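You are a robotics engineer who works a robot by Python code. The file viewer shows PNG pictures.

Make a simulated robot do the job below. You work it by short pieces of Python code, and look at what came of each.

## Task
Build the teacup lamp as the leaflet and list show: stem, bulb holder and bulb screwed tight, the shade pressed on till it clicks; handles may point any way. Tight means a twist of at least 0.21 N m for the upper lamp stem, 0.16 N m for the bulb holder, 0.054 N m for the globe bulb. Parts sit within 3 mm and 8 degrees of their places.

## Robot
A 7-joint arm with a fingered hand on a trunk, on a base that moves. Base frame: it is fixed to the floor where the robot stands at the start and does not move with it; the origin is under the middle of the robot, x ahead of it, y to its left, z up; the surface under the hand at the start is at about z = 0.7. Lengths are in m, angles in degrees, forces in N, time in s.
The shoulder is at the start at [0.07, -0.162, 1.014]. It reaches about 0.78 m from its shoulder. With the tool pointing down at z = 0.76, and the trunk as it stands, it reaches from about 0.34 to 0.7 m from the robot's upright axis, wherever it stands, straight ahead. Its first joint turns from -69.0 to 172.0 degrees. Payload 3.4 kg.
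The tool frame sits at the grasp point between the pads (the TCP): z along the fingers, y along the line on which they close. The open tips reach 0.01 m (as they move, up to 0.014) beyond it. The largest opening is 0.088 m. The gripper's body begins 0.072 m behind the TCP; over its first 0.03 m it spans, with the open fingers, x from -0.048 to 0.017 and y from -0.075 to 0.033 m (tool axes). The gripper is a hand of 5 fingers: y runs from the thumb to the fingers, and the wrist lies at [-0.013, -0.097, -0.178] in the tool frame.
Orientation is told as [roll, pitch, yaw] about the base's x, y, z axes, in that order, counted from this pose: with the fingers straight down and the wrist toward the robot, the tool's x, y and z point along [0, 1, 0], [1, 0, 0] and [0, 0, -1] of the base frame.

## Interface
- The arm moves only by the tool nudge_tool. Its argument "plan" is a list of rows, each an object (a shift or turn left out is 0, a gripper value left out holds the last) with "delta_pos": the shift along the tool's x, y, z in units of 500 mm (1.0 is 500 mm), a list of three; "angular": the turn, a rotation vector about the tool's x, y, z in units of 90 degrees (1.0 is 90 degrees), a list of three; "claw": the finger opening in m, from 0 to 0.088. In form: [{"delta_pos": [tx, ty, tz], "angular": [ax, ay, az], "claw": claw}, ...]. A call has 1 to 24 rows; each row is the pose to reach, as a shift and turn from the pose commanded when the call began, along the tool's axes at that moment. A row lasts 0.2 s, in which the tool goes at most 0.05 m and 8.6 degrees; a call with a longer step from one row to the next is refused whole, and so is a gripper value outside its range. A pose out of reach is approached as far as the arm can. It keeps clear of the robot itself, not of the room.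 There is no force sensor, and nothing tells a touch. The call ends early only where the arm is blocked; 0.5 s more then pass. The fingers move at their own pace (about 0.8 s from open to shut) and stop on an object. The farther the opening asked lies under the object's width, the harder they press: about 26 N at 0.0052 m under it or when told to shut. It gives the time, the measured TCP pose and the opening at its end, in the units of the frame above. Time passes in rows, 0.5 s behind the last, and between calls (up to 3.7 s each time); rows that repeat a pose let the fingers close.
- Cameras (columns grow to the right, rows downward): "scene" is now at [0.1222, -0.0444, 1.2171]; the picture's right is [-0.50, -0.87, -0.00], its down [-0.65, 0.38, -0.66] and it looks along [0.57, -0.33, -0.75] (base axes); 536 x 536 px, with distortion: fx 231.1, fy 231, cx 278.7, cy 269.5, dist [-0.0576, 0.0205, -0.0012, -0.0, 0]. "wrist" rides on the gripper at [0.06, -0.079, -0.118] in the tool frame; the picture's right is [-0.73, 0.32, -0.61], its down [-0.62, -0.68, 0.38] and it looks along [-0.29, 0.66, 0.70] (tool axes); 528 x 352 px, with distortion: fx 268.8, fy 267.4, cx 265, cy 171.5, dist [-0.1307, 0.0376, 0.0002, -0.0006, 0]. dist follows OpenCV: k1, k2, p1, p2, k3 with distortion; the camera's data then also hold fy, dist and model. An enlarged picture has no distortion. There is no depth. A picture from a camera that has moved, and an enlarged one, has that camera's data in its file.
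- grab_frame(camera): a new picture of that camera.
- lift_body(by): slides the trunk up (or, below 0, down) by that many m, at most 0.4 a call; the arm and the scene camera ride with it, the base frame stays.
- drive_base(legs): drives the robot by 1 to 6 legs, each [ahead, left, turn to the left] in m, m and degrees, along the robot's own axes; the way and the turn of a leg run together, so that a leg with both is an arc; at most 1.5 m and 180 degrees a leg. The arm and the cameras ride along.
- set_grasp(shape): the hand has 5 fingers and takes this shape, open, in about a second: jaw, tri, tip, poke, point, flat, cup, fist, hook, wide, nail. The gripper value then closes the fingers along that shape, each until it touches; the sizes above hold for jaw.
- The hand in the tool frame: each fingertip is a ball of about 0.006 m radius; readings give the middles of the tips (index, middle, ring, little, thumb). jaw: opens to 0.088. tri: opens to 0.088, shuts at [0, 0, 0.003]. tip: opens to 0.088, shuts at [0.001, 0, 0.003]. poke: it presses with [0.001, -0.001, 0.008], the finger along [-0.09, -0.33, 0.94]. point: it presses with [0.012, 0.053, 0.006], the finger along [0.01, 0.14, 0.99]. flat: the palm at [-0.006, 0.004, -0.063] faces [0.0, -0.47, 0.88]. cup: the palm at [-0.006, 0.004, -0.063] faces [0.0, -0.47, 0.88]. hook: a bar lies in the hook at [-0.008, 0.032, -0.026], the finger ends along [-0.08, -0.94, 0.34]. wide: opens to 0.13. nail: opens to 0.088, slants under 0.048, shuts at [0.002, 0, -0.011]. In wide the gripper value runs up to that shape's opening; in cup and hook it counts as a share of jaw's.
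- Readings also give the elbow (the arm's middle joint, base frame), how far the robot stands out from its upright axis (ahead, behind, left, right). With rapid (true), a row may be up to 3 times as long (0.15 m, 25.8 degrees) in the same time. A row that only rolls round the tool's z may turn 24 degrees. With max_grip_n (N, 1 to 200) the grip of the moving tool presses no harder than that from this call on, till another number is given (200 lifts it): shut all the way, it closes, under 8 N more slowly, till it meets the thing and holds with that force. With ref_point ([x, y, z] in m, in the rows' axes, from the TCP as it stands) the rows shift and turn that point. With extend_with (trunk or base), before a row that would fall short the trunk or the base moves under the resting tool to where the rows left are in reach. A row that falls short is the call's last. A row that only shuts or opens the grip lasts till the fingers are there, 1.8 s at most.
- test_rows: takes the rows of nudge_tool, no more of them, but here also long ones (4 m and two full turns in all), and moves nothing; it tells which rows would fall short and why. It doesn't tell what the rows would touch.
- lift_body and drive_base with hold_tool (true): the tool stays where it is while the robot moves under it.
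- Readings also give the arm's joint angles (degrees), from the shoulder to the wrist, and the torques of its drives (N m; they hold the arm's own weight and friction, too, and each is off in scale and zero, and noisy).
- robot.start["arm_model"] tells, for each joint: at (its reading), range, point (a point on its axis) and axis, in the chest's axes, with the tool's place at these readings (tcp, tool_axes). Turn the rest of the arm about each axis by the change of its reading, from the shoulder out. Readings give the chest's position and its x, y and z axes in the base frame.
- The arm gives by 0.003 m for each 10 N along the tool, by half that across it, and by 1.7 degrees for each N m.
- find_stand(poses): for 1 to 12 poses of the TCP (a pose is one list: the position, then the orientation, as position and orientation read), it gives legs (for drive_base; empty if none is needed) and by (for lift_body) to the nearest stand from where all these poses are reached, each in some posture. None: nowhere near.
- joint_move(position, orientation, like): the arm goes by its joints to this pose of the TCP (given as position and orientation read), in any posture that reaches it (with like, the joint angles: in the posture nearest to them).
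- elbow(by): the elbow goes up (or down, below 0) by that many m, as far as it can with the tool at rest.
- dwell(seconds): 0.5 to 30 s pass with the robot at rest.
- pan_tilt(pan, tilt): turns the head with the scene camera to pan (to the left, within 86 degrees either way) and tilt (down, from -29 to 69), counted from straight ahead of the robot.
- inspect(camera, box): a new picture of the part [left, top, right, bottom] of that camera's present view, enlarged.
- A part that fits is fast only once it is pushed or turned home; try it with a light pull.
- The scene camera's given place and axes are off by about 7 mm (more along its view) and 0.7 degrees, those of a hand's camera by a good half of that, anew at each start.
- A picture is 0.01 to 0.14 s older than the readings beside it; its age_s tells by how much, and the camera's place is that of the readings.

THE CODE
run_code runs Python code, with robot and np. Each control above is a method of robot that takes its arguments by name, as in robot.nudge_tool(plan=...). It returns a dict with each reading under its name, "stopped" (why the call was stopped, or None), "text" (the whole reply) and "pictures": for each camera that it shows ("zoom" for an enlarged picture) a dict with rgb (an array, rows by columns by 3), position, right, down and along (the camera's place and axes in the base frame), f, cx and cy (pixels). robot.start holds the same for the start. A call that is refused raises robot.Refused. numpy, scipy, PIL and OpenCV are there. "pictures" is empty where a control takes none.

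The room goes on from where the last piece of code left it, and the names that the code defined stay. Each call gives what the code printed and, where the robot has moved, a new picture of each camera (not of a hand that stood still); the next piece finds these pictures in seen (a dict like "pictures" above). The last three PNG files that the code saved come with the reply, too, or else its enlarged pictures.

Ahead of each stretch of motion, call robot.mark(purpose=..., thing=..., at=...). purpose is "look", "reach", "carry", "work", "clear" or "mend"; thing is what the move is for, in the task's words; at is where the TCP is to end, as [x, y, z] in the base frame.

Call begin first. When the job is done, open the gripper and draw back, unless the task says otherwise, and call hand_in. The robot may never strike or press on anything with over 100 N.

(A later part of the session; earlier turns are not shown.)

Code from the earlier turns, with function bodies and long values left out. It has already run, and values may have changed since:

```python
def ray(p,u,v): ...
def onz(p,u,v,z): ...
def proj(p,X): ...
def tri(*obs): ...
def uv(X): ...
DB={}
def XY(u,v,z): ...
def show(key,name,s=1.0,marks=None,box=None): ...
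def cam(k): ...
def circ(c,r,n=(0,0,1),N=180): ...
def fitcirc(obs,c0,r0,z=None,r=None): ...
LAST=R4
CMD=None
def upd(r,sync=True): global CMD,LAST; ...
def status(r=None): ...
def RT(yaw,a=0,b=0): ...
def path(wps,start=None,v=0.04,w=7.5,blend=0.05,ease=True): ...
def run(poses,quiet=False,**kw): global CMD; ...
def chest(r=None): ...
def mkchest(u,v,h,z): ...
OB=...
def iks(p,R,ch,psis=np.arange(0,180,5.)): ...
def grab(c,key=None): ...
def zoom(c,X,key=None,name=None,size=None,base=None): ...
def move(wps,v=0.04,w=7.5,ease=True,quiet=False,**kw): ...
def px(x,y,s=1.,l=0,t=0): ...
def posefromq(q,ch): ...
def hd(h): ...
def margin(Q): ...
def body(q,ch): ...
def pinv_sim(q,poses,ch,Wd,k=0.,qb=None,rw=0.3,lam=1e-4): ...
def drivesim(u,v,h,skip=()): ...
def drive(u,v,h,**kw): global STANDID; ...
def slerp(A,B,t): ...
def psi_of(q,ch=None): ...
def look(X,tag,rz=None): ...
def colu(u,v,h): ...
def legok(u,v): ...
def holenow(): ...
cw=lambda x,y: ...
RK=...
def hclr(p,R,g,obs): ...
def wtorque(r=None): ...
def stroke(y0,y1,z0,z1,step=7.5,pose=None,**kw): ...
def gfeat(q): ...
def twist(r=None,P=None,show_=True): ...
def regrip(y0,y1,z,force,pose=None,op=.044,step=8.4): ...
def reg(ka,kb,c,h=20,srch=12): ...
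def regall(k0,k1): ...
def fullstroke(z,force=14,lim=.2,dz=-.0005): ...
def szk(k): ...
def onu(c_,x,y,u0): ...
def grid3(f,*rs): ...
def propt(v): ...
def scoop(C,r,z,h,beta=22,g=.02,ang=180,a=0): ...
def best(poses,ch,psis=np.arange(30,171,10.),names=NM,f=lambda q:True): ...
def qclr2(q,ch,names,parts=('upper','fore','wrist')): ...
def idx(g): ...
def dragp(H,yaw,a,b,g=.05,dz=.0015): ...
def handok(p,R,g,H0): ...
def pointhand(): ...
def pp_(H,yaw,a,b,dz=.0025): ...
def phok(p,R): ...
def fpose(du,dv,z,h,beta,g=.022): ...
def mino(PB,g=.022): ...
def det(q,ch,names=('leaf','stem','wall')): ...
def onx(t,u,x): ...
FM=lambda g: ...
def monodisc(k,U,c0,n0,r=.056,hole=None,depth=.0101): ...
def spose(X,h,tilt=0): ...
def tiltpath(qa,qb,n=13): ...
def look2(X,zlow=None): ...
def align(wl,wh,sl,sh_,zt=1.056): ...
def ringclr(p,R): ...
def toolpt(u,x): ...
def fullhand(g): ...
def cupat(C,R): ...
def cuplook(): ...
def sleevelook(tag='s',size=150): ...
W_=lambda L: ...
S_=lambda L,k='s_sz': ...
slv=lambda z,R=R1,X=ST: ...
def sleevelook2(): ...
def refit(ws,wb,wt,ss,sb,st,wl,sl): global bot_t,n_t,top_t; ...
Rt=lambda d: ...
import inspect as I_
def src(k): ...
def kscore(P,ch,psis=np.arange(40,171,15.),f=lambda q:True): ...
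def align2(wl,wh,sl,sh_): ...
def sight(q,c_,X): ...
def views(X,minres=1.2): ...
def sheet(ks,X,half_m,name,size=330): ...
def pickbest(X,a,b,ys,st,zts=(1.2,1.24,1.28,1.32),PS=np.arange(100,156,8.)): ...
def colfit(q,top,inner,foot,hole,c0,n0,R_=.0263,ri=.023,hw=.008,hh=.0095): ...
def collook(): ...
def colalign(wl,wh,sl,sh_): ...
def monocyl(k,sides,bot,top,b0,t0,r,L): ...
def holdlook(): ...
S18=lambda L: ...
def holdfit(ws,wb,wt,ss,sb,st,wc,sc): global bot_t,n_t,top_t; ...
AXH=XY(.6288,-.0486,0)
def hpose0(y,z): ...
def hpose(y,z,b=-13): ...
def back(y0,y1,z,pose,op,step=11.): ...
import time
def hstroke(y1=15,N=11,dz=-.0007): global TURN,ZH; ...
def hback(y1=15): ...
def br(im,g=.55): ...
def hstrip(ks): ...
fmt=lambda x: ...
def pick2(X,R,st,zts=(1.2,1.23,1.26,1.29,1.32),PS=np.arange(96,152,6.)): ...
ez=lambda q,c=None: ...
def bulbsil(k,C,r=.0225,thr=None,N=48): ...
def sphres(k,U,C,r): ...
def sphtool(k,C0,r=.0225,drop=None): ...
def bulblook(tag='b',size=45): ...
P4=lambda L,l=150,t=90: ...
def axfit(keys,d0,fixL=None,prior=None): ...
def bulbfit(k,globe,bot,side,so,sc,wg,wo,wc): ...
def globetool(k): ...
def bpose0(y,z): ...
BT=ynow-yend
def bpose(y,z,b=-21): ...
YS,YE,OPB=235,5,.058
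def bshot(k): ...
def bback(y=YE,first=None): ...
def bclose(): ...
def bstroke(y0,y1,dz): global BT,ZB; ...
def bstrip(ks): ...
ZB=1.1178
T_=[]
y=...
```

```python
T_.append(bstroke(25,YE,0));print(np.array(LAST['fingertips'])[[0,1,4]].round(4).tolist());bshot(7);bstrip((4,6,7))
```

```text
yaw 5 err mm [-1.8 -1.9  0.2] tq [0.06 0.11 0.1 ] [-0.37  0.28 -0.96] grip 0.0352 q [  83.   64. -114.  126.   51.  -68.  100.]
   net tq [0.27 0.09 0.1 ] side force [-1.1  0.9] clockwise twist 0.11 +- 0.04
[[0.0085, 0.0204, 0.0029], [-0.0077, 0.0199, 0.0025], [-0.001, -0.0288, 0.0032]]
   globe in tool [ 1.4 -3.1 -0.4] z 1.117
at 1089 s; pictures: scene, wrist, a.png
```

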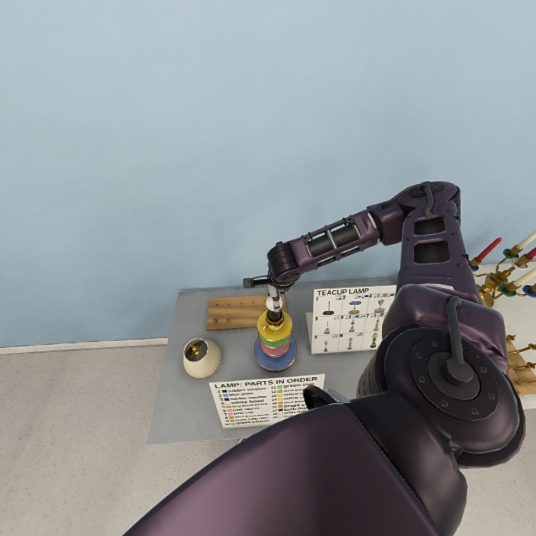

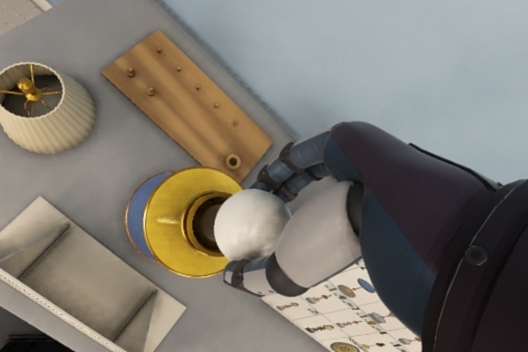

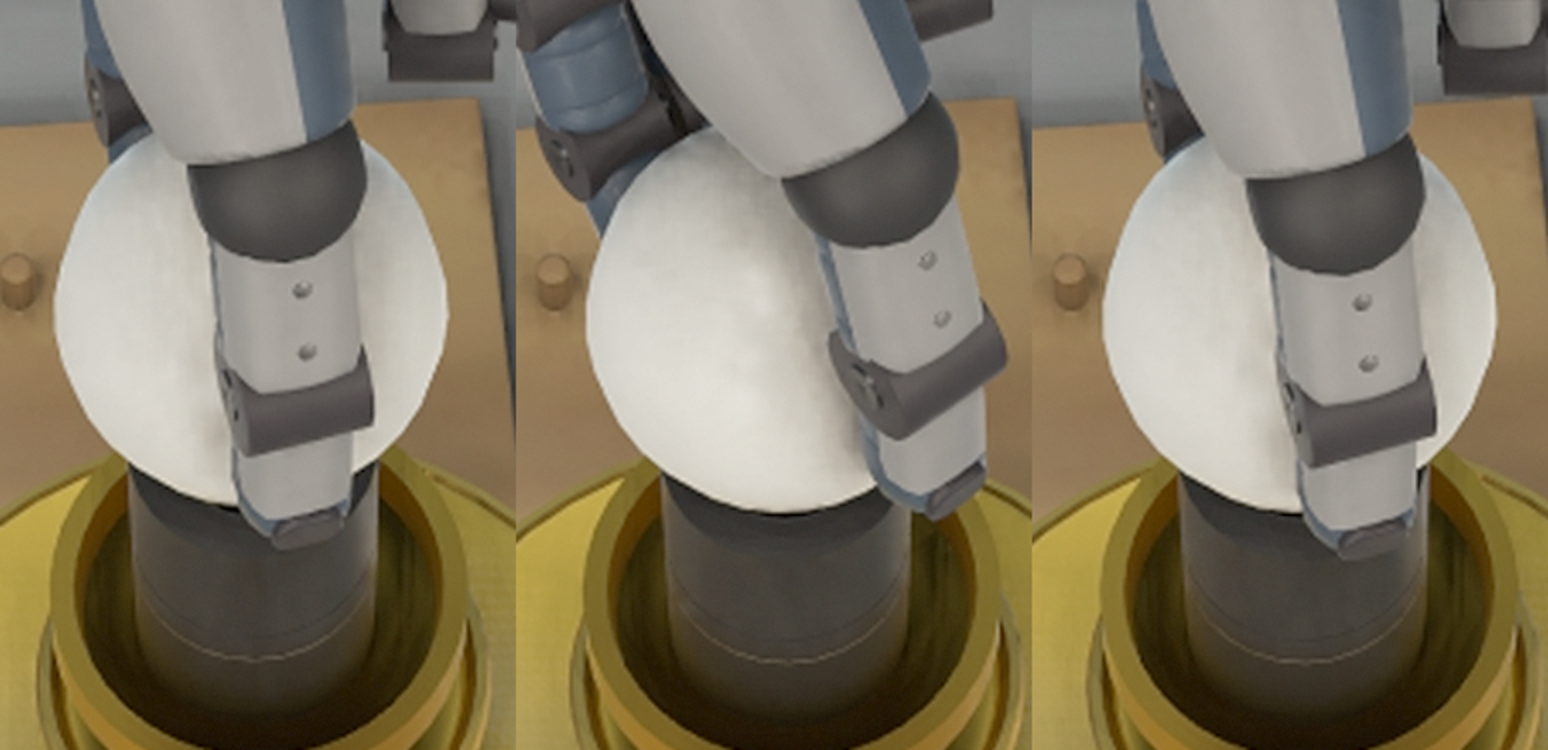

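```python
SHD=XY(.627,.2515,.79)
grab('scene','sd_s');zoom('scene',SHD-[0,0,.02],'sd_sz',base=DB['sd_s'],size=60);grab('wrist','sd_w');zoom('wrist',SHD,'sd_wz',base=DB['sd_w'],size=100)
show('sd_sz','a.png',1.8);show('sd_wz','b.png',2)
print(proj(cam('w18s'),SHD),proj(cam('w39b'),SHD),DB['w18s']['rgb'].shape)
u_,v_=proj(cam('w18s'),SHD).astype(int);show('w18s','c.png',4.5,box=[u_-110,v_-90,u_+110,v_+90]);print([u_-110,v_-90])
print(robot.start['text'][:1500]);print({k:v for k,v in robot.start['arm_model'].items() if k!='joints'} if isinstance(robot.start['arm_model'],dict) else '')
```

```text
[269.1048 174.7012] [ 39.7678 235.2982] (354, 528, 3)
[np.int64(159), np.int64(84)]
time: 0.0
position: [0.4099, -0.3648, 0.9716]
orientation: [0.0, 0.0, 0.1]
grip_width: 0.0875
shape: jaw
fingertips: [[0.005, 0.0484, 0.0024], [-0.0095, 0.0494, 0.0032], [-0.0228, 0.0498, 0.0003], [-0.0366, 0.0472, -0.0163], [-0.0001, -0.0494, 0.0004]]
joint angles: [18.2, 112.1, -6.2, 116.7, 98.9, -57.8, 26.6]
joint torques: [3.77, 10.37, 4.45, -1.78, -0.13, 0.44, -0.04]
elbow: [0.0614, -0.4497, 1.1298]
trunk travel left (down, up): [-0.5, 0.44]
robot x, y, heading: [-0.0014, -0.0004, -0.0]
stands out: [0.473, 0.261, 0.261, 0.524]
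chest position: [0.0003, -0.0027, 1.0136]
chest axes: [[1.0, 0.0, 0.0001], [0.0, 1.0, 0.0024], [-0.0001, -0.0024, 1.0]]
head pan, tilt: [-29.9, 48.9]
{'at': [18.15, 112.13, -6.24, 116.68, 98.86, -57.84, 26.56], 'range': [[-66.0, 170.0], [-23.0, 147.0], [-147.0, 147.0], [2.0, 144.0], [-164.0, 164.0], [-81.0, 81.0], [-172.0, 172.0]], 'point': [[0.0701, -0.0927, 0.0002], [0.0701, -0.1593, 0.0004], [0.0592, -0.245, 0.0338], [0.0616, -0.4463, 0.1178], [0.1484, -0.4387, 0.1321], [0.3126, -0.3714, 0.1374], [0.3457, -0.3716, 0.0935]], 'axis': [[0.0, -1.0, 0.0024], [-0.9503, -0.0007, -0.3115], [-0.1174, -0.9255, 0.3602], [-0.1835, 0.3767, 0.908], [0.9248, 0.3794, 0.0295], [0.3577, -0.893, 0.2732], [0.6023, -0.003, -0.7983]], 'slides': [False, False, False, False, False, False, False], 'tcp': [0.4095, -0.3595, -0.0404], 'tool_axes': [[-0.0008, 1.0, -0.0043], [1.0, 0.0008, 0.0006], [0.0006, -0.0043, -1.0]]}
at 1089 s; pictures: a.png, b.png, c.png
```

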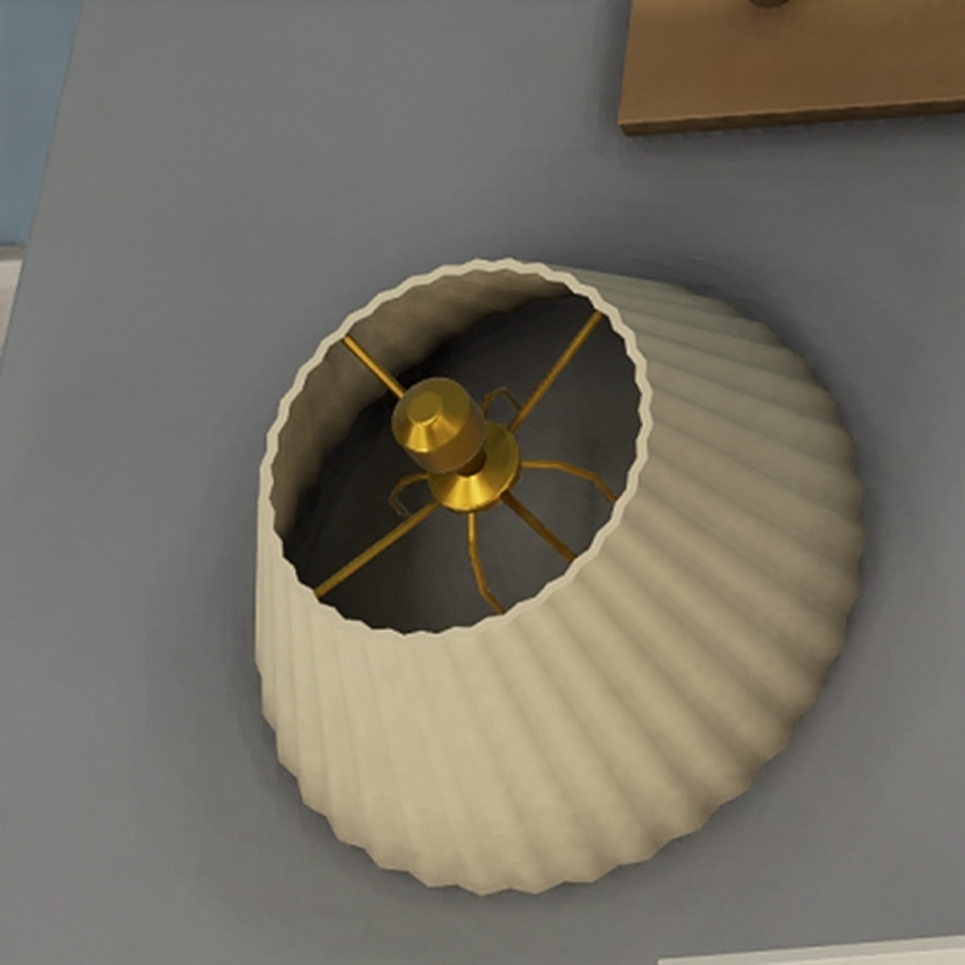

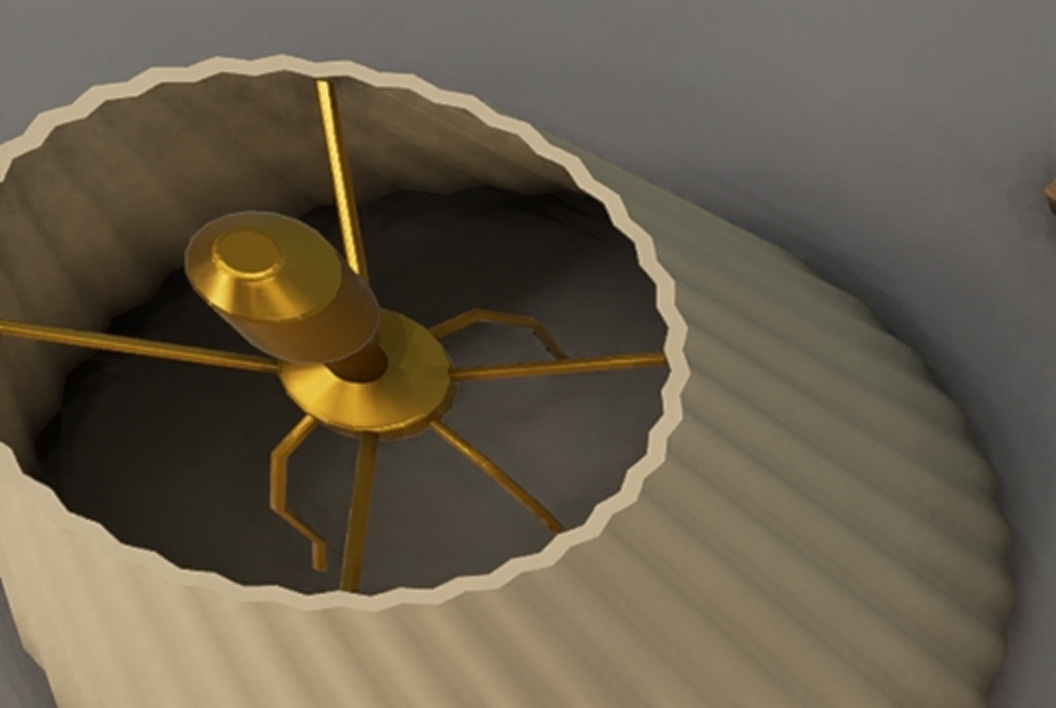

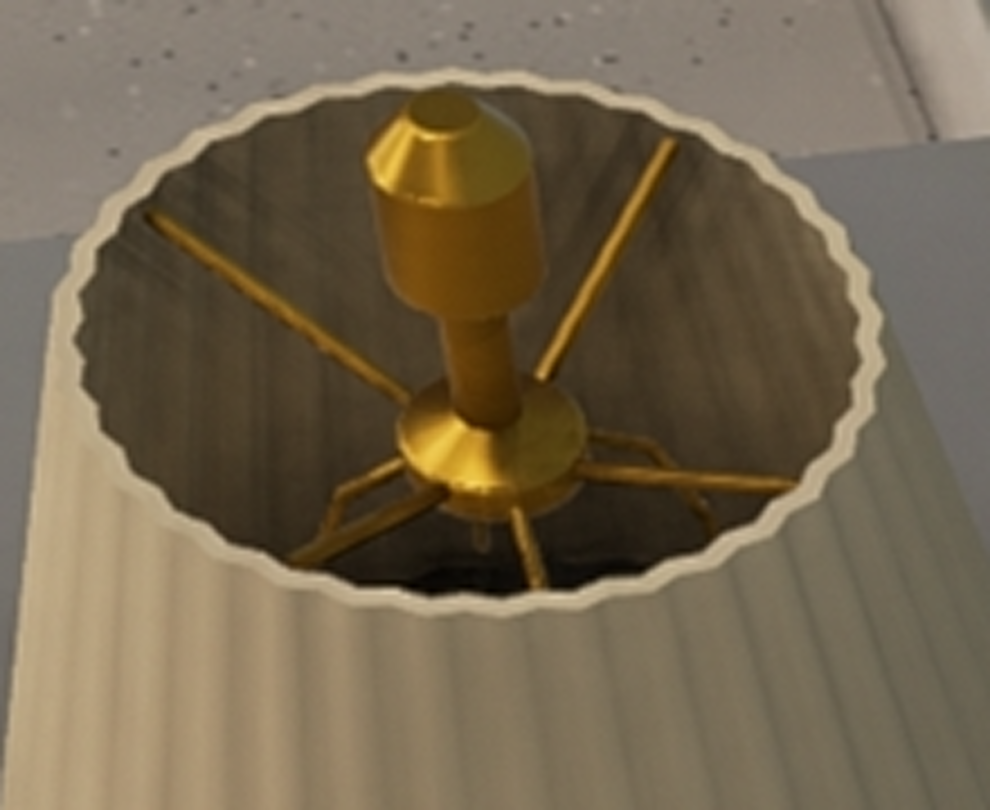

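```python
C45=lambda L:[px(x,y,4.5,159,84) for x,y in L]
K0,e=tri((cam('sd_sz'),*px(424,406,1.8)),(cam('sd_wz'),*cw(247,251)),(cam('w18s'),*C45([(443,110)])[0]));print('knob top',uv(K0),e)
def ring(name,obs,c0,r0):
    c,r,e=fitcirc({k:np.array(v) for k,v in obs.items()},c0,r0);print(name,uv(c),round(r,4),round(e,4));return c,r
cK1,rK=ring('cone base',{'sd_wz':W_([(185,262),(198,228),(250,211),(305,222),(340,265),(328,300),(275,320),(215,305)]),'w18s':C45([(367,163),(385,192),(440,207),(500,200),(531,165)]),'sd_sz':S18([(392,420),(400,444),(425,455),(455,445),(471,413),(458,384),(432,377),(403,392)])},K0-[0,0,.005],.009)
cK2,_=ring('knob bottom',{'sd_wz':W_([(380,315),(365,347),(320,364),(270,355)]),'w18s':C45([(387,278),(410,305),(465,317),(520,303),(545,268)]),'sd_sz':S18([(484,432),(475,458),(445,473),(418,465)])},K0-[0,0,.02],.009)
cH1,rH=ring('hub top',{'sd_wz':W_([(279,370),(300,410),(365,431),(425,415),(451,370),(430,330),(390,309)]),'w18s':C45([(398,432),(420,472),(490,490),(560,475),(587,430),(560,388),(440,380)]),'sd_sz':S18([(428,478),(442,503),(470,511),(505,495),(518,460),(505,428)])},K0-[0,0,.04],.011)
cR,rR=ring('rim',{'sd_wz':W_([(30,140),(150,75),(280,63),(410,82),(520,132),(610,205),(665,290),(680,370),(655,465),(590,535),(480,580),(350,602),(210,580),(90,535)]),'w18s':C45([(66,310),(120,200),(260,112),(450,76),(640,102),(790,190),(872,335),(835,455),(700,560),(500,605),(300,572),(135,485)]),'sd_sz':S18([(266,470),(290,385),(345,325),(420,280),(500,263),(580,285),(630,340),(647,415),(625,505),(565,580),(490,622),(420,637),(340,618),(282,555)])},K0-[0,0,.025],.0455)
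# clip arm corners: intersect with the vertical plane of that arm
ax=cH1.copy()
def arm(k,pts,az):
    nrm=np.cross(az,[0,0,1.]);o=[]
    for u in pts:
        p,d=ray(cam(k),*u);X=p+d*((ax-p)@nrm)/(d@nrm);o.append((round(float((X-ax)@az)*1000,1),round(float(X[2]),4)))
    return o
sp=[onz(cam('sd_wz'),*u,cR[2]-.002) for u in W_([(323,82),(665,358),(350,592)])];print([np.degrees(np.arctan2(*uv(s-ax)[1::-1])).round(1) for s in sp])
a0=np.degrees(np.arctan2(*uv(sp[1]-ax)[1::-1]))
for da in (45,-45,135,-135):
    print(da,arm('sd_wz',W_([(312,418),(277,457),(277,508),(318,540),(320,568)]),hd(a0+da)),arm('sd_wz',W_([(432,333),(476,315),(535,324),(560,356)]),hd(a0+da)))
```

```text
knob top [0.6261 0.252  0.828 ] [0.0004, 0.0003, 0.0001]
cone base [0.6259 0.2521 0.8224] 0.009 0.0006
knob bottom [0.6257 0.2518 0.8094] 0.0091 0.0004
hub top [0.6261 0.2521 0.7866] 0.011 0.0005
rim [0.6261 0.2517 0.8013] 0.0449 0.0005
[np.float64(46.6), np.float64(-43.6), np.float64(-131.4)]
45 [(-10.6, 0.7836), (-18.6, 0.7801), (-24.6, 0.7678), (-24.4, 0.7523), (-27.7, 0.7445)] [(11.7, 0.7843), (18.7, 0.7813), (25.2, 0.7689), (25.2, 0.7558)]
-45 [(-100.9, 0.5863), (-254.5, 0.2788), (-505.1, -0.2524), (-492.0, -0.2723), (-769.2, -0.882)] [(59.4, 0.9003), (83.3, 0.9449), (100.3, 0.9709), (100.2, 0.963)]
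135 [(100.9, 0.5863), (254.5, 0.2788), (505.1, -0.2524), (492.0, -0.2723), (769.2, -0.882)] [(-59.4, 0.9003), (-83.3, 0.9449), (-100.3, 0.9709), (-100.2, 0.963)]
-135 [(10.6, 0.7836), (18.6, 0.7801), (24.6, 0.7678), (24.4, 0.7523), (27.7, 0.7445)] [(-11.7, 0.7843), (-18.7, 0.7813), (-25.2, 0.7689), (-25.2, 0.7558)]
at 1089 s; pictures: none, as the robot has not moved
```

```python
GLB=XY(.6292,-.0487,1.117)
OB['globe']=np.vstack([circ(GLB+[0,0,.0225*np.sin(t)],.0225*np.cos(t)+1e-4,N=12) for t in np.radians([-50,-20,0,25,55,88])]);OB['stack']=np.vstack([OB['stack'],OB['globe']]);RK['stack']=OB['stack']
KN=XY(.626,.252,.816);GK=np.array([0,0,.003]);NM2=('list','leaf','stack','wall');ch=chest();q0=np.array(LAST['joint angles']);print(psi_of(q0),ch[0])
res=[]
for y in (40,55,70,85,100,115):
  for a,b in ((0,-5),(8,-5),(-8,-5)):
    R=RT(y,a,b);p=KN-R@GK;o=[]
    for zt in (1.15,1.2,1.25,1.3):
        c_=(np.r_[ch[0][:2],zt],ch[1])
        for psi,q,m in iks(p,R,c_,np.arange(90,150,10.)):
            if q[5]>-8 or q[3]<22: continue
            c=qclr2(q,c_,NM2);o.append((round(min(c,m/300,body(q,c_)),3),round(c,3),round(m),zt,int(psi),q.round().tolist()))
    if o: res.append((max(o),y,a,b))
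for x in sorted(res,reverse=True)[:12]: print(fmt(x))
print()
for y in (55,70,85,100,115,130):
    R=RT(y,0,-5);o=[]
    for z in (1.27,1.17):
        p=np.r_[GLB[:2],z]-R@GK;o.append([(int(psi),round(m),round(q[5])) for psi,q,m in iks(p,R,ch,(90,100,110,120,130)) if q[5]<0 and q[0]>0 and q[2]<0])
    print(y,o)
```

```text
105.0 [ 0.1704 -0.1158  1.4555]
(((0.04), (0.04), 14, 1.3, 120, [72, -4, -133, 62, 45, -46, 92.0]), 40, -8, -5)
(((0.029), (0.03), 9, 1.25, 130, [84, -0, -138, 76, 47, -39, 105.0]), 40, 0, -5)
(((0.028), (0.032), 9, 1.25, 130, [84, -1, -138, 76, 45, -38, 89.0]), 55, -8, -5)
(((0.026), (0.029), 8, 1.3, 130, [76, 1, -139, 63, 49, -14, 53.0]), 85, -8, -5)
(((0.026), (0.027), 8, 1.3, 130, [75, 1, -139, 62, 51, -15, 67.0]), 70, 0, -5)
(((0.024), (0.035), 7, 1.3, 130, [76, -0, -140, 65, 42, -25, 92.0]), 55, 0, -5)
(((0.023), (0.037), 7, 1.3, 130, [76, -1, -140, 65, 40, -24, 77.0]), 70, -8, -5)
(((0.023), (0.031), 7, 1.3, 130, [76, 0, -140, 66, 37, -28, 113.0]), 40, 8, -5)
(((0.023), (0.023), 9, 1.3, 130, [75, 2, -138, 58, 112, -8, -24.0]), 100, -8, -5)
(((0.023), (0.023), 8, 1.3, 130, [75, 2, -139, 63, 43, -16, 93.0]), 55, 8, -5)
(((0.022), (0.022), 9, 1.3, 130, [74, 2, -138, 57, 106, -9, -2.0]), 85, 0, -5)
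(((0.02), (0.02), 10, 1.3, 130, [73, 1, -137, 48, 153, -18, -62.0]), 100, 0, -5)

55 [[(90, 5, -64), (100, 5, -54)], [(90, 9, -58), (100, 9, -51), (110, 9, -44)]]
70 [[(90, 9, -59), (100, 6, -49)], [(90, 13, -53), (100, 13, -45), (110, 10, -36)]]
85 [[(90, 14, -59), (100, 9, -49)], [(90, 18, -53), (100, 18, -43), (110, 12, -34)]]
100 [[(90, 19, -62), (100, 16, -53)], [(90, 23, -56), (100, 23, -46), (110, 15, -37)]]
115 [[(90, 14, -67), (100, 22, -59), (110, 1, -51)], [(90, 20, -61), (100, 28, -52), (110, 18, -44)]]
130 [[(90, 7, -74), (100, 15, -66), (110, 7, -59)], [(90, 13, -68), (100, 22, -59), (110, 21, -51), (120, 4, -44)]]
at 1089 s; pictures: none, as the robot has not moved
```

```python
import itertools
t0=time.time()
def sc(q,c_,m): return min(qclr2(q,c_,NM2),m/300,body(q,c_),abs(q[5])/500,(q[3]-10)/300)
def opts(X,ys,c_,PS,ab=(0,-5)):
    o=[]
    for y in ys:
        R=RT(y,*ab)
        for psi,q,m in iks(X-R@GK,R,c_,PS):
            if q[5]>-10 or m<8 or q[0]<0 or q[2]>0: continue
            o.append((round(sc(q,c_,m),3),y,int(psi),q.round().tolist()))
    return max(o) if o else (-9,)
res=[]
for u_,v_,h_ in itertools.product((.15,.2),(0,.05,.1),(20,35,50)):
    if legok(u_,v_)<.03 or colu(u_,v_,h_)>.255: continue
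    pk=max((opts(KN,(20,45,70,100,130),mkchest(u_,v_,h_,zt),(90,105,120)),zt) for zt in (1.2,1.3))
    hi=opts(np.r_[GLB[:2],1.27],(70,85,100,115),mkchest(u_,v_,h_,1.453),(90,100))
    res.append((min(pk[0][0],hi[0]),(u_,v_,h_),pk,hi))
for x in sorted(res,reverse=True)[:10]: print(fmt(x))
print(time.time()-t0)
```

```text
((0.062), (0.15, 0.1, 20), (((0.062), 130, 105, [63, 9, -109, 37, 131, -55, -101.0]), 1.3), ((0.066), 70, 90, [102, 88, -101, 115, 105, -61, -27.0]))
((0.057), (0.2, 0.05, 50), (((0.06), 20, 120, [70, 39, -129, 101, 22, -63, 131.0]), 1.3), ((0.057), 100, 100, [76, 129, -84, 125, 123, -64, -63.0]))
((0.057), (0.15, 0, 20), (((0.057), 20, 105, [66, -3, -120, 55, 42, -48, 93.0]), 1.3), ((0.094), 85, 100, [113, 69, -118, 113, 111, -53, -30.0]))
((0.054), (0.15, 0, 35), (((0.054), 130, 105, [62, 11, -106, 27, 135, -55, -99.0]), 1.3), ((0.081), 85, 100, [26, 99, -32, 120, 111, -53, -32.0]))
((0.052), (0.2, 0, 50), (((0.057), 20, 120, [72, 31, -129, 92, 30, -60, 130.0]), 1.3), ((0.052), 115, 100, [71, 118, -78, 125, 124, -66, -66.0]))
((0.051), (0.15, 0.05, 35), (((0.051), 20, 120, [73, 23, -129, 83, 32, -51, 117.0]), 1.3), ((0.083), 85, 100, [54, 104, -60, 117, 117, -56, -43.0]))
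((0.05), (0.15, 0.1, 35), (((0.05), 20, 120, [72, 32, -129, 91, 25, -53, 119.0]), 1.3), ((0.086), 70, 100, [67, 112, -74, 118, 113, -54, -35.0]))
((0.049), (0.15, 0.05, 50), (((0.049), 20, 120, [69, 43, -124, 93, 25, -55, 122.0]), 1.3), ((0.072), 85, 100, [75, 125, -83, 118, 119, -59, -51.0]))
((0.049), (0.15, 0.05, 20), (((0.049), 20, 120, [73, 3, -132, 70, 40, -45, 108.0]), 1.3), ((0.072), 70, 90, [93, 81, -93, 117, 99, -59, -16.0]))
((0.048), (0.2, 0.1, 35), (((0.048), 20, 120, [73, 28, -133, 99, 22, -61, 128.0]), 1.3), ((0.065), 85, 100, [70, 117, -77, 125, 119, -58, -50.0]))
2.694826364517212
at 1089 s; pictures: none, as the robot has not moved
```

```python
t0=time.time();ZTOP=1.453;ZHI=1.275
pr=CMD[0]+[0,0,.06];Rr=CMD[1];qr=pinv_sim(q0,path([(pr,Rr)],v=.02),ch,None)[-1]
def simshade(st,zt,y0,y1,ab=(0,-5),verbose=False):
    cT=mkchest(*st,ZTOP);cL=mkchest(*st,zt);up=np.array([0,0,ZTOP-zt]);R0_=RT(y0,*ab);R1_=RT(y1,*ab);pk=KN-R0_@GK;pa,Ra=posefromq(qr,cT);segs=[]
    def go(q,wps,start,c_,v=.03):
        P_=path(wps,start=start,v=v);Q=pinv_sim(q,P_,c_,None);e=max(np.linalg.norm(posefromq(a,c_)[0]-b[0]) for a,b in zip(Q,P_))
        segs.append((round(margin(Q)),round(min(qclr2(a,c_,NM2) for a in list(Q[::3])+[Q[-1]]),3),round(min(body(a,c_) for a in Q[::3]),3),round(np.abs(Q[:,5]).min()),round(np.abs(np.diff(np.vstack([q,Q]),axis=0)).max()),round(e,3),Q[-1].round().tolist()));return Q[-1]
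    pre=pk+up+[0,0,.06]
    q=go(qr,[(np.r_[(pa*.4+pre*.6)[:2],max(pa[2],pre[2])-.01],slerp(Ra,R0_,.6)),(pre,R0_)],(pa,Ra),cT)
    q=go(q,[(pk,R0_)],(pk+[0,0,.06],R0_),cL,.02)
    q=go(q,[(pk+[0,0,.04],R0_)],(pk,R0_),cL,.02)
    ph=np.r_[GLB[:2],ZHI]-R1_@GK;p0=pk+up+[0,0,.04]
    q=go(q,[(np.r_[(p0*.55+ph*.45)[:2],ZHI-.005],slerp(R0_,R1_,.6)),(ph,R1_)],(p0,R0_),cT)
    q=go(q,[(np.r_[ph[:2],1.168],R1_)],(ph,R1_),cT,.02)
    s=min(min(x[0]/300,x[1],x[2],x[3]/400,.06*25/max(x[4],1)) if x[5]<.002 else -1 for x in segs)
    if verbose:
        for x in segs: print('    ',fmt(x))
    return round(s,3)
res=[]
for st in ((.15,0,20),(.15,.05,20),(.15,.1,20),(.15,.05,35),(.12,.05,20),(.12,.05,10),(.12,.1,10)):
    for zt in (1.24,1.3):
        for y0,y1 in ((20,85),(40,85),(110,100),(130,100)):
            res.append((simshade(st,zt,y0,y1),st,zt,y0,y1))
            if time.time()-t0>100: break
for x in sorted(res,reverse=True)[:6]: print(fmt(x));simshade(*x[1:],verbose=True)
print(time.time()-t0,len(res))
```

```text
(0.023, (0.15, 0.1, 20), 1.3, 130, 100)
     (7, (0.14), (0.207), 42, 12, (0.0), [67, 18, -98, 57, 114, -58, -85.0])
     (22, (0.033), (0.199), 58, 6, (0.0), [59, 10, -95, 37, 116, -59, -98.0])
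     (23, (0.036), (0.199), 58, 6, (0.0), [64, 16, -97, 52, 115, -58, -88.0])
     (7, (0.135), (0.224), 55, 8, (0.0), [96, 81, -95, 104, 119, -74, -61.0])
     (8, (0.111), (0.295), 57, 3, (0.0), [84, 78, -102, 100, 117, -57, -71.0])
(0.023, (0.15, 0.1, 20), 1.3, 20, 85)
     (7, (0.142), (0.211), 60, 6, (0.0), [72, 21, -114, 92, 33, -60, 98.0])
     (21, (0.029), (0.213), 54, 4, (0.0), [65, 17, -116, 80, 28, -54, 99.0])
     (23, (0.029), (0.213), 54, 3, (0.0), [70, 20, -115, 88, 32, -58, 98.0])
     (16, (0.152), (0.213), 43, 14, (0.0), [121, 84, -121, 109, 115, -65, -46.0])
     (17, (0.111), (0.292), 45, 3, (0.0), [106, 80, -129, 106, 115, -45, -56.0])
(0.023, (0.15, 0.05, 20), 1.3, 40, 85)
     (7, (0.131), (0.214), 47, 6, (0.0), [73, 16, -114, 83, 39, -47, 76.0])
     (32, (0.025), (0.211), 40, 4, (0.0), [65, 12, -115, 70, 35, -40, 76.0])
     (32, (0.025), (0.211), 40, 3, (0.0), [70, 15, -114, 79, 37, -44, 76.0])
     (22, (0.14), (0.221), 40, 11, (0.0), [115, 77, -118, 112, 113, -59, -38.0])
     (23, (0.111), (0.277), 41, 3, (0.0), [101, 73, -124, 108, 110, -41, -45.0])
(0.023, (0.15, 0, 20), 1.3, 40, 85)
     (7, (0.128), (0.213), 45, 8, (0.0), [72, 7, -113, 71, 44, -45, 73.0])
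     (25, (0.036), (0.188), 38, 5, (0.0), [64, 2, -115, 57, 42, -38, 71.0])
     (26, (0.034), (0.189), 38, 4, (0.0), [70, 5, -114, 67, 43, -43, 72.0])
     (26, (0.14), (0.209), 43, 10, (0.0), [109, 70, -112, 113, 110, -55, -29.0])
     (27, (0.111), (0.261), 39, 3, (0.0), [96, 67, -118, 109, 103, -39, -33.0])
(0.023, (0.12, 0.1, 10), 1.3, 40, 85)
     (7, (0.147), (0.214), 40, 7, (0.0), [73, 11, -114, 75, 46, -40, 63.0])
     (29, (0.067), (0.2), 32, 4, (0.0), [65, 6, -116, 62, 44, -32, 61.0])
     (30, (0.068), (0.2), 33, 4, (0.0), [71, 9, -114, 71, 45, -37, 62.0])
     (18, (0.153), (0.219), 35, 10, (0.0), [104, 64, -107, 96, 121, -63, -52.0])
     (19, (0.111), (0.294), 49, 2, (0.0), [91, 61, -111, 92, 119, -49, -59.0])
(0.023, (0.12, 0.1, 10), 1.3, 20, 85)
     (7, (0.148), (0.211), 53, 7, (0.0), [72, 8, -113, 76, 40, -53, 85.0])
     (27, (0.065), (0.192), 45, 4, (0.0), [64, 4, -115, 62, 37, -45, 85.0])
     (27, (0.068), (0.192), 46, 4, (0.0), [70, 7, -114, 72, 39, -51, 85.0])
     (18, (0.165), (0.211), 40, 13, (0.0), [104, 64, -107, 96, 120, -63, -51.0])
     (19, (0.111), (0.294), 49, 2, (0.0), [90, 61, -111, 92, 119, -49, -59.0])
19.493176460266113 56
at 1089 s; pictures: none, as the robot has not moved
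```

```python
pr=CMD[0]+[0,0,.06];Rr=RT(30,0,-14);qr=pinv_sim(q0,path([(CMD[0]+[0,0,.035],CMD[1]),(pr,Rr)],v=.02),ch,None)[-1];print(qr.round())
res=[]
for st in ((.12,.1,10),(.15,.1,10),(.15,.05,10),(.12,.05,10),(.15,.1,0),(.14,.07,5),(.17,.08,5)):
    for zt in (1.27,1.31):
        for y0,y1 in ((25,80),(40,80),(40,70)):
            res.append((simshade(st,zt,y0,y1),st,zt,y0,y1))
for x in sorted(res,reverse=True)[:4]: print(fmt(x));simshade(*x[1:],verbose=True)
```

```text
[  93.   70. -113.  134.   53.  -67.   74.]
(0.033, (0.17, 0.08, 5), 1.31, 40, 80)
     (10, (0.129), (0.172), 46, 7, (0.0), [69, 3, -113, 78, 39, -46, 68.0])
     (22, (0.04), (0.174), 38, 4, (0.0), [62, -1, -116, 64, 36, -38, 67.0])
     (22, (0.039), (0.174), 39, 4, (0.0), [67, 2, -114, 74, 38, -43, 68.0])
     (25, (0.133), (0.192), 41, 10, (0.0), [106, 61, -109, 109, 114, -56, -35.0])
     (26, (0.111), (0.264), 41, 2, (0.0), [93, 59, -114, 106, 107, -41, -40.0])
(0.033, (0.17, 0.08, 5), 1.31, 40, 70)
     (10, (0.129), (0.172), 46, 7, (0.0), [69, 3, -113, 78, 39, -46, 68.0])
     (22, (0.04), (0.174), 38, 4, (0.0), [62, -1, -116, 64, 36, -38, 67.0])
     (22, (0.039), (0.174), 39, 4, (0.0), [67, 2, -114, 74, 38, -43, 68.0])
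     (26, (0.133), (0.191), 44, 10, (0.0), [108, 63, -111, 113, 107, -52, -21.0])
     (30, (0.111), (0.248), 37, 2, (0.0), [95, 60, -117, 110, 97, -37, -23.0])
(0.033, (0.15, 0.1, 10), 1.31, 40, 80)
     (10, (0.138), (0.183), 44, 7, (0.0), [70, 12, -113, 81, 39, -44, 69.0])
     (31, (0.047), (0.197), 37, 4, (0.0), [63, 8, -114, 68, 35, -37, 68.0])
     (31, (0.045), (0.197), 37, 3, (0.0), [68, 11, -113, 77, 37, -42, 69.0])
     (23, (0.137), (0.212), 39, 10, (0.0), [109, 69, -112, 106, 116, -58, -41.0])
     (23, (0.111), (0.291), 43, 3, (0.0), [95, 66, -117, 102, 113, -43, -48.0])
(0.033, (0.15, 0.1, 10), 1.31, 40, 70)
     (10, (0.138), (0.183), 44, 7, (0.0), [70, 12, -113, 81, 39, -44, 69.0])
     (31, (0.047), (0.197), 37, 4, (0.0), [63, 8, -114, 68, 35, -37, 68.0])
     (31, (0.045), (0.197), 37, 3, (0.0), [68, 11, -113, 77, 37, -42, 69.0])
     (26, (0.137), (0.212), 42, 10, (0.0), [111, 71, -114, 110, 109, -55, -28.0])
     (27, (0.111), (0.275), 38, 3, (0.0), [97, 67, -119, 106, 104, -38, -32.0])
at 1089 s; pictures: none, as the robot has not moved
```

```python
for st,zt in (((.12,.1,10),1.3),((.12,.1,10),1.33),((.13,.11,8),1.32)):
    print(st,zt,legok(*st[:2]));simshade(st,zt,40,75,verbose=True)
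c_=mkchest(.12,.1,10,1.3);print(det(np.array([65,6,-116,62,44,-32,61.]),c_,NM2),{n:round(qclr2(np.array([65,6,-116,62,44,-32,61.]),c_,(n,)),3) for n in NM2})
cT=mkchest(.12,.1,10,ZTOP)
for y1 in (65,75,85,95):
    R=RT(y1,0,-5)
    for z in (1.275,1.21,1.172):
        q=[q for psi,q,m in iks(np.r_[GLB[:2],z]-R@GK,R,cT,(95,)) if q[5]<0 and q[0]>0 and q[2]<0][0];print(y1,z,q.round(),sight(q,cT,np.r_[GLB[:2],z-.03]))
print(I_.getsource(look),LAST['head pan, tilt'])
```

```text
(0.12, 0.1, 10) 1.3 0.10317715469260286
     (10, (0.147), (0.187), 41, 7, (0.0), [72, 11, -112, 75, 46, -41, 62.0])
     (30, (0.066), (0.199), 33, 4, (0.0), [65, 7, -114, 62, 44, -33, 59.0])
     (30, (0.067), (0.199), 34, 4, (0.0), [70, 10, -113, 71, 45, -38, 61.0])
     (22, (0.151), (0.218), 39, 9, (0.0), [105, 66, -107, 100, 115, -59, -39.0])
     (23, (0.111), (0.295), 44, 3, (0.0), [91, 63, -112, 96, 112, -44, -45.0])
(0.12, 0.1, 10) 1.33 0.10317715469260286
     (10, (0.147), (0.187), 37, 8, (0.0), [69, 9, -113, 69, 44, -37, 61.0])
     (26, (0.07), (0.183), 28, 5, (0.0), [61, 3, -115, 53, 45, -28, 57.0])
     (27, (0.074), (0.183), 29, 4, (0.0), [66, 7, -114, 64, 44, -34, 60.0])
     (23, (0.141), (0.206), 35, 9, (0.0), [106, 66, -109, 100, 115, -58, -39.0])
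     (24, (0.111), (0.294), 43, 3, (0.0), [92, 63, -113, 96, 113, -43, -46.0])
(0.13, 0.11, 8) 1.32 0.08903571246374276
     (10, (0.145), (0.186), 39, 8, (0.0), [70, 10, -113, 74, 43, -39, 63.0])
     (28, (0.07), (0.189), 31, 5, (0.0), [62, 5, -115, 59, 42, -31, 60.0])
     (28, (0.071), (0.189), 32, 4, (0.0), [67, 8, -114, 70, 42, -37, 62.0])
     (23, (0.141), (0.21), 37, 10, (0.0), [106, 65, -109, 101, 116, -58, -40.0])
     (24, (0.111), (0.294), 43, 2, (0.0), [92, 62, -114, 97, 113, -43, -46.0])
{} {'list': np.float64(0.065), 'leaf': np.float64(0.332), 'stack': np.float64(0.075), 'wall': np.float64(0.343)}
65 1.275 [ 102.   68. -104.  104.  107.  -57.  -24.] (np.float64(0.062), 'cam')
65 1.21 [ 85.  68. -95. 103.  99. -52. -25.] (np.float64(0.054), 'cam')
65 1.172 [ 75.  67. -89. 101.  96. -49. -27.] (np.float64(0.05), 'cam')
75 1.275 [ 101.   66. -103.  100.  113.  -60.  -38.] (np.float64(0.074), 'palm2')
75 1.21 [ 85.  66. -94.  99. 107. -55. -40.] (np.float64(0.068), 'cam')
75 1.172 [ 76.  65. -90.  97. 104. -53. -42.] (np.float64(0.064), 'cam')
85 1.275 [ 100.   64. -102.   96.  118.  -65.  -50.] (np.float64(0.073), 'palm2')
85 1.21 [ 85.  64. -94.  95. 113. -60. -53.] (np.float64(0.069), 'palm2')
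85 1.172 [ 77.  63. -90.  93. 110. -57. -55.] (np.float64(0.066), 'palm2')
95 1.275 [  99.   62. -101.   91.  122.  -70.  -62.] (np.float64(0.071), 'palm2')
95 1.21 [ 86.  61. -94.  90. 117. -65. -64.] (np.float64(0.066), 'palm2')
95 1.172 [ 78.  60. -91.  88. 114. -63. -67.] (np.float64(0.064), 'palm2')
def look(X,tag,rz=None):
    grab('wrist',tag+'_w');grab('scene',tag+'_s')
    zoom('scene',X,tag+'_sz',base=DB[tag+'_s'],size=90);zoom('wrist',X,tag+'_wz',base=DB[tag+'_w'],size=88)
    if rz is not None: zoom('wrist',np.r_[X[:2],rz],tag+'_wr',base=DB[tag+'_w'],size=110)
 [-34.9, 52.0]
at 1089 s; pictures: none, as the robot has not moved
```

```python
S6=(.12,.10,10);ZS=1.31;YK=40;Rk=RT(YK,0,-5);pK=KN-Rk@GK
robot.mark(purpose='clear',thing='globe bulb',at=[float(x) for x in pr])
run([(CMD[0],CMD[1],.06)],max_grip_n=200,quiet=True);twist()
w=[(CMD[0]+[0,0,.02],CMD[1],.06,.012),(CMD[0]+[0,0,.04],RT(12,2,-19),.06,.02),(pr,Rr,.04,.02)]
print([round(hclr(p,R,.06,{'s':OB['globe']})['s'],3) for p,R,_ in path(w)])
Q=pinv_sim(LAST['joint angles'],path(w),chest(),None);print(margin(Q));assert margin(Q)>5
move(w)
robot.mark(purpose='reach',thing='shade',at=[float(x) for x in pK])
c,l=drivesim(*S6);assert c>.02
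drive(*S6)
grab('scene','v_s');zoom('scene',GLB-[0,0,.03],'v_sz',base=DB['v_s'],size=50);q=cam('v_sz');d=GLB-np.array(q['position'])
show('v_sz','a.png',1.8,marks=proj(q,np.vstack([circ(GLB,.0225,d/np.linalg.norm(d),N=12),circ(AXH+[0,0,1.0505],.0263,N=12)])))
zoom('scene',KN,'v_sk',base=DB['v_s'],size=45);show('v_sk','b.png',1.8,marks=proj(cam('v_sk'),np.vstack([K0,circ(cR,.045,N=12)])))
```

```text
net tq [-0.02 -0.02 -0.01] side force [ 0.1 -0. ] clockwise twist -0.01 +- 0.04
[0.006, 0.005, 0.007, 0.013, 0.021, 0.026, 0.03, 0.032]
9.70053151756278
t 1092.7 stop None pos [ 0.5774 -0.2569  1.1779] uv [ 0.6299 -0.0516  1.1779] ori [-0.2, 13.6, 10.5] grip 0.0398 tri
  q [91.1, 70.4, -111.7, 135.2, 51.9, -67.6, 74.0] tq [6.9, -0.54, 4.11, 0.58, -0.2, 0.15, 0.03] elbow uv [ 0.5897 -0.3363  1.4468] base [0.1698, -0.1127, 10.4] chest z 1.4555
  meas-cmd mm [-2.3 -2.5 -0.4] deg [-0.12 -0.43 -0.15]
drive clearance (0.023, 'globe', 'tips') legs 0.103
t 1094.7 stop None pos [ 0.4786 -0.2219  1.1795] uv [ 0.525  -0.0512  1.1795] ori [-0.3, 13.6, -9.9] grip 0.0398 tri
  q [91.1, 70.2, -111.7, 135.1, 51.9, -67.6, 74.1] tq [6.72, 0.79, 3.63, 0.41, -0.23, 0.16, -0.03] elbow uv [ 0.3876 -0.3025  1.447 ] base [0.1427, 0.0582, -9.8] chest z 1.4558
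  meas-cmd mm [0. 0. 0.] deg [0. 0. 0.]
  base uv [0.1158 0.1026 0.    ] 9.5
at 1095 s; pictures: scene, wrist, a.png, b.png
```

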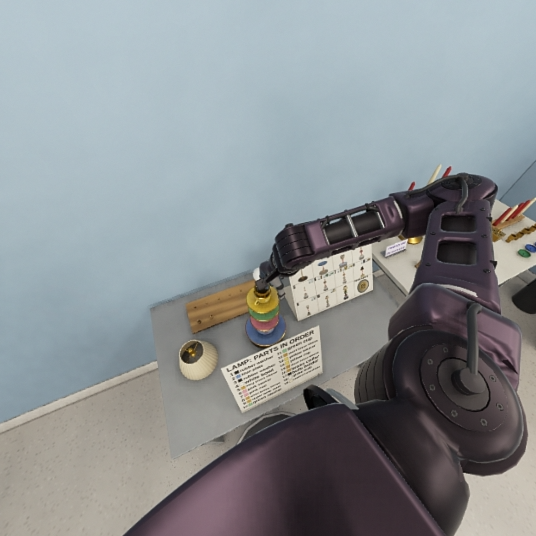

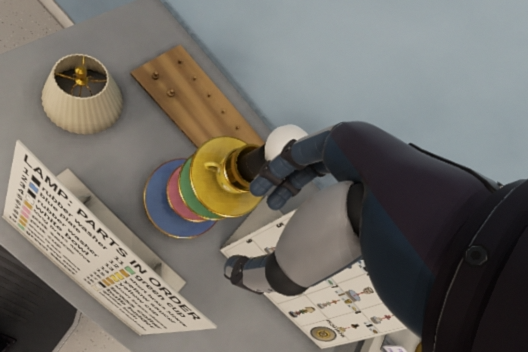

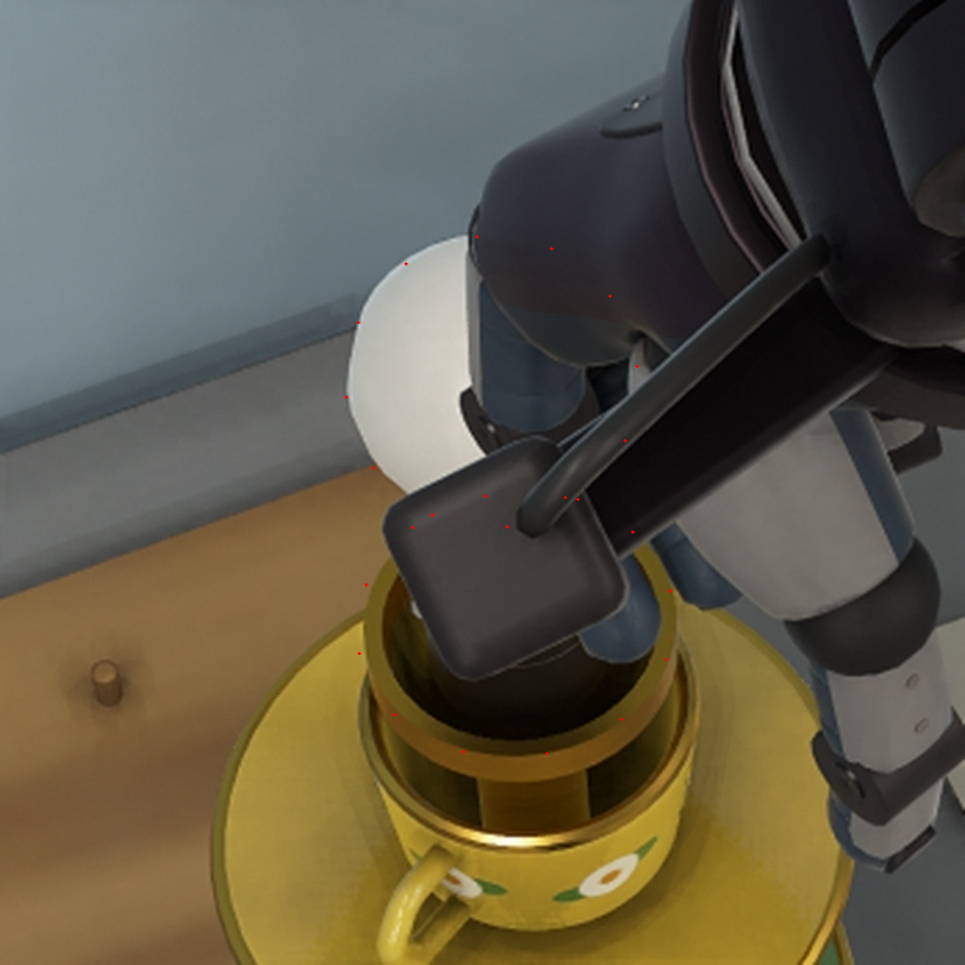

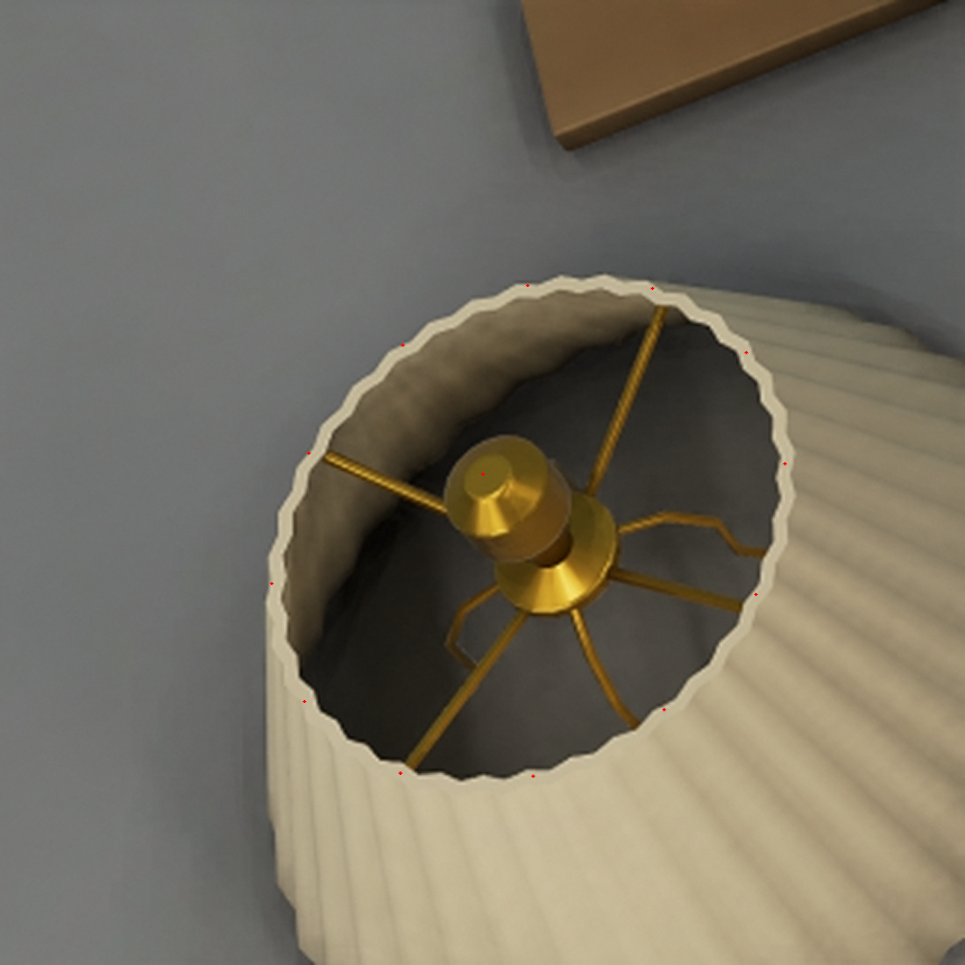

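```python
ch=chest();q0=np.array(LAST['joint angles']);pre=pK+[0,0,ch[0][2]-ZS+.055];OPK=.04
w=[(XY(.56,.11,1.15),slerp(CMD[1],Rk,.6),OPK),(pre,Rk,OPK)]
P_=path(w);Q=pinv_sim(q0,P_,ch,None);hc=min(hclr(p,R,OPK,{'s':OB['stack']})['s'] for p,R,_ in P_);ac=min(qclr2(q,ch,NM2) for q in Q);print(margin(Q),hc,ac,Q[-1].round())
assert margin(Q)>5 and hc>.04 and ac>.05
move(w)
grab('scene','v2_s');zoom('scene',GLB-[0,0,.03],'v2_sz',base=DB['v2_s'],size=50)
q1=np.array(LAST['joint angles']);cl=min(qclr2(q1,(np.r_[ch[0][:2],z],ch[1]),NM2) for z in np.linspace(ch[0][2],ZS,8));print(cl);assert cl>.05
upd(robot.lift_body(by=ZS-LAST['chest position'][2]));status()
grab('wrist','k_w');zoom('wrist',KN-[0,0,.01],'k_wz',base=DB['k_w'],size=150);grab('scene','k_s');zoom('scene',KN,'k_sz',base=DB['k_s'],size=50)
mk=np.vstack([K0,circ(cR,.045,N=12),circ(cK1,.009,N=8)])
show('k_wz','a.png',2,marks=proj(cam('k_wz'),mk));show('k_sz','b.png',1.8,marks=proj(cam('k_sz'),mk));show('v2_sz','c.png',1.5)
```

```text
9.315844008481548 0.05965996202398607 0.14525497069218166 [  70.    9. -112.   71.   45.  -39.   60.]
t 1097.6 stop None pos [0.6757 0.0337 1.0221] uv [0.6266 0.2551 1.0221] ori [0.2, 5.1, 20.7] grip 0.0401 tri
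  q [69.9, 8.9, -111.6, 71.3, 45.9, -39.5, 59.6] tq [12.19, -0.37, 4.2, 0.75, -0.26, 0.19, 0.04] elbow uv [ 0.5    -0.0233  1.3424] base [0.1427, 0.0583, -9.8] chest z 1.4576
  meas-cmd mm [1.3 2.7 2.3] deg [ 0.15  0.16 -0.02]
0.07339333115414785
t 1100.0 stop None pos [0.676  0.0341 0.8757] uv [0.6267 0.2556 0.8757] ori [0.2, 5.0, 20.7] grip 0.0401 tri
  q [70.2, 8.9, -111.9, 71.5, 45.9, -39.4, 60.0] tq [12.18, -1.23, 3.76, 0.21, -0.23, 0.29, -0.03] elbow uv [ 0.5007 -0.023   1.1942] base [0.1427, 0.0583, -9.8] chest z 1.3074
  meas-cmd mm [0. 0. 0.] deg [0. 0. 0.]
at 1100 s; pictures: scene, wrist, a.png, b.png, c.png
```

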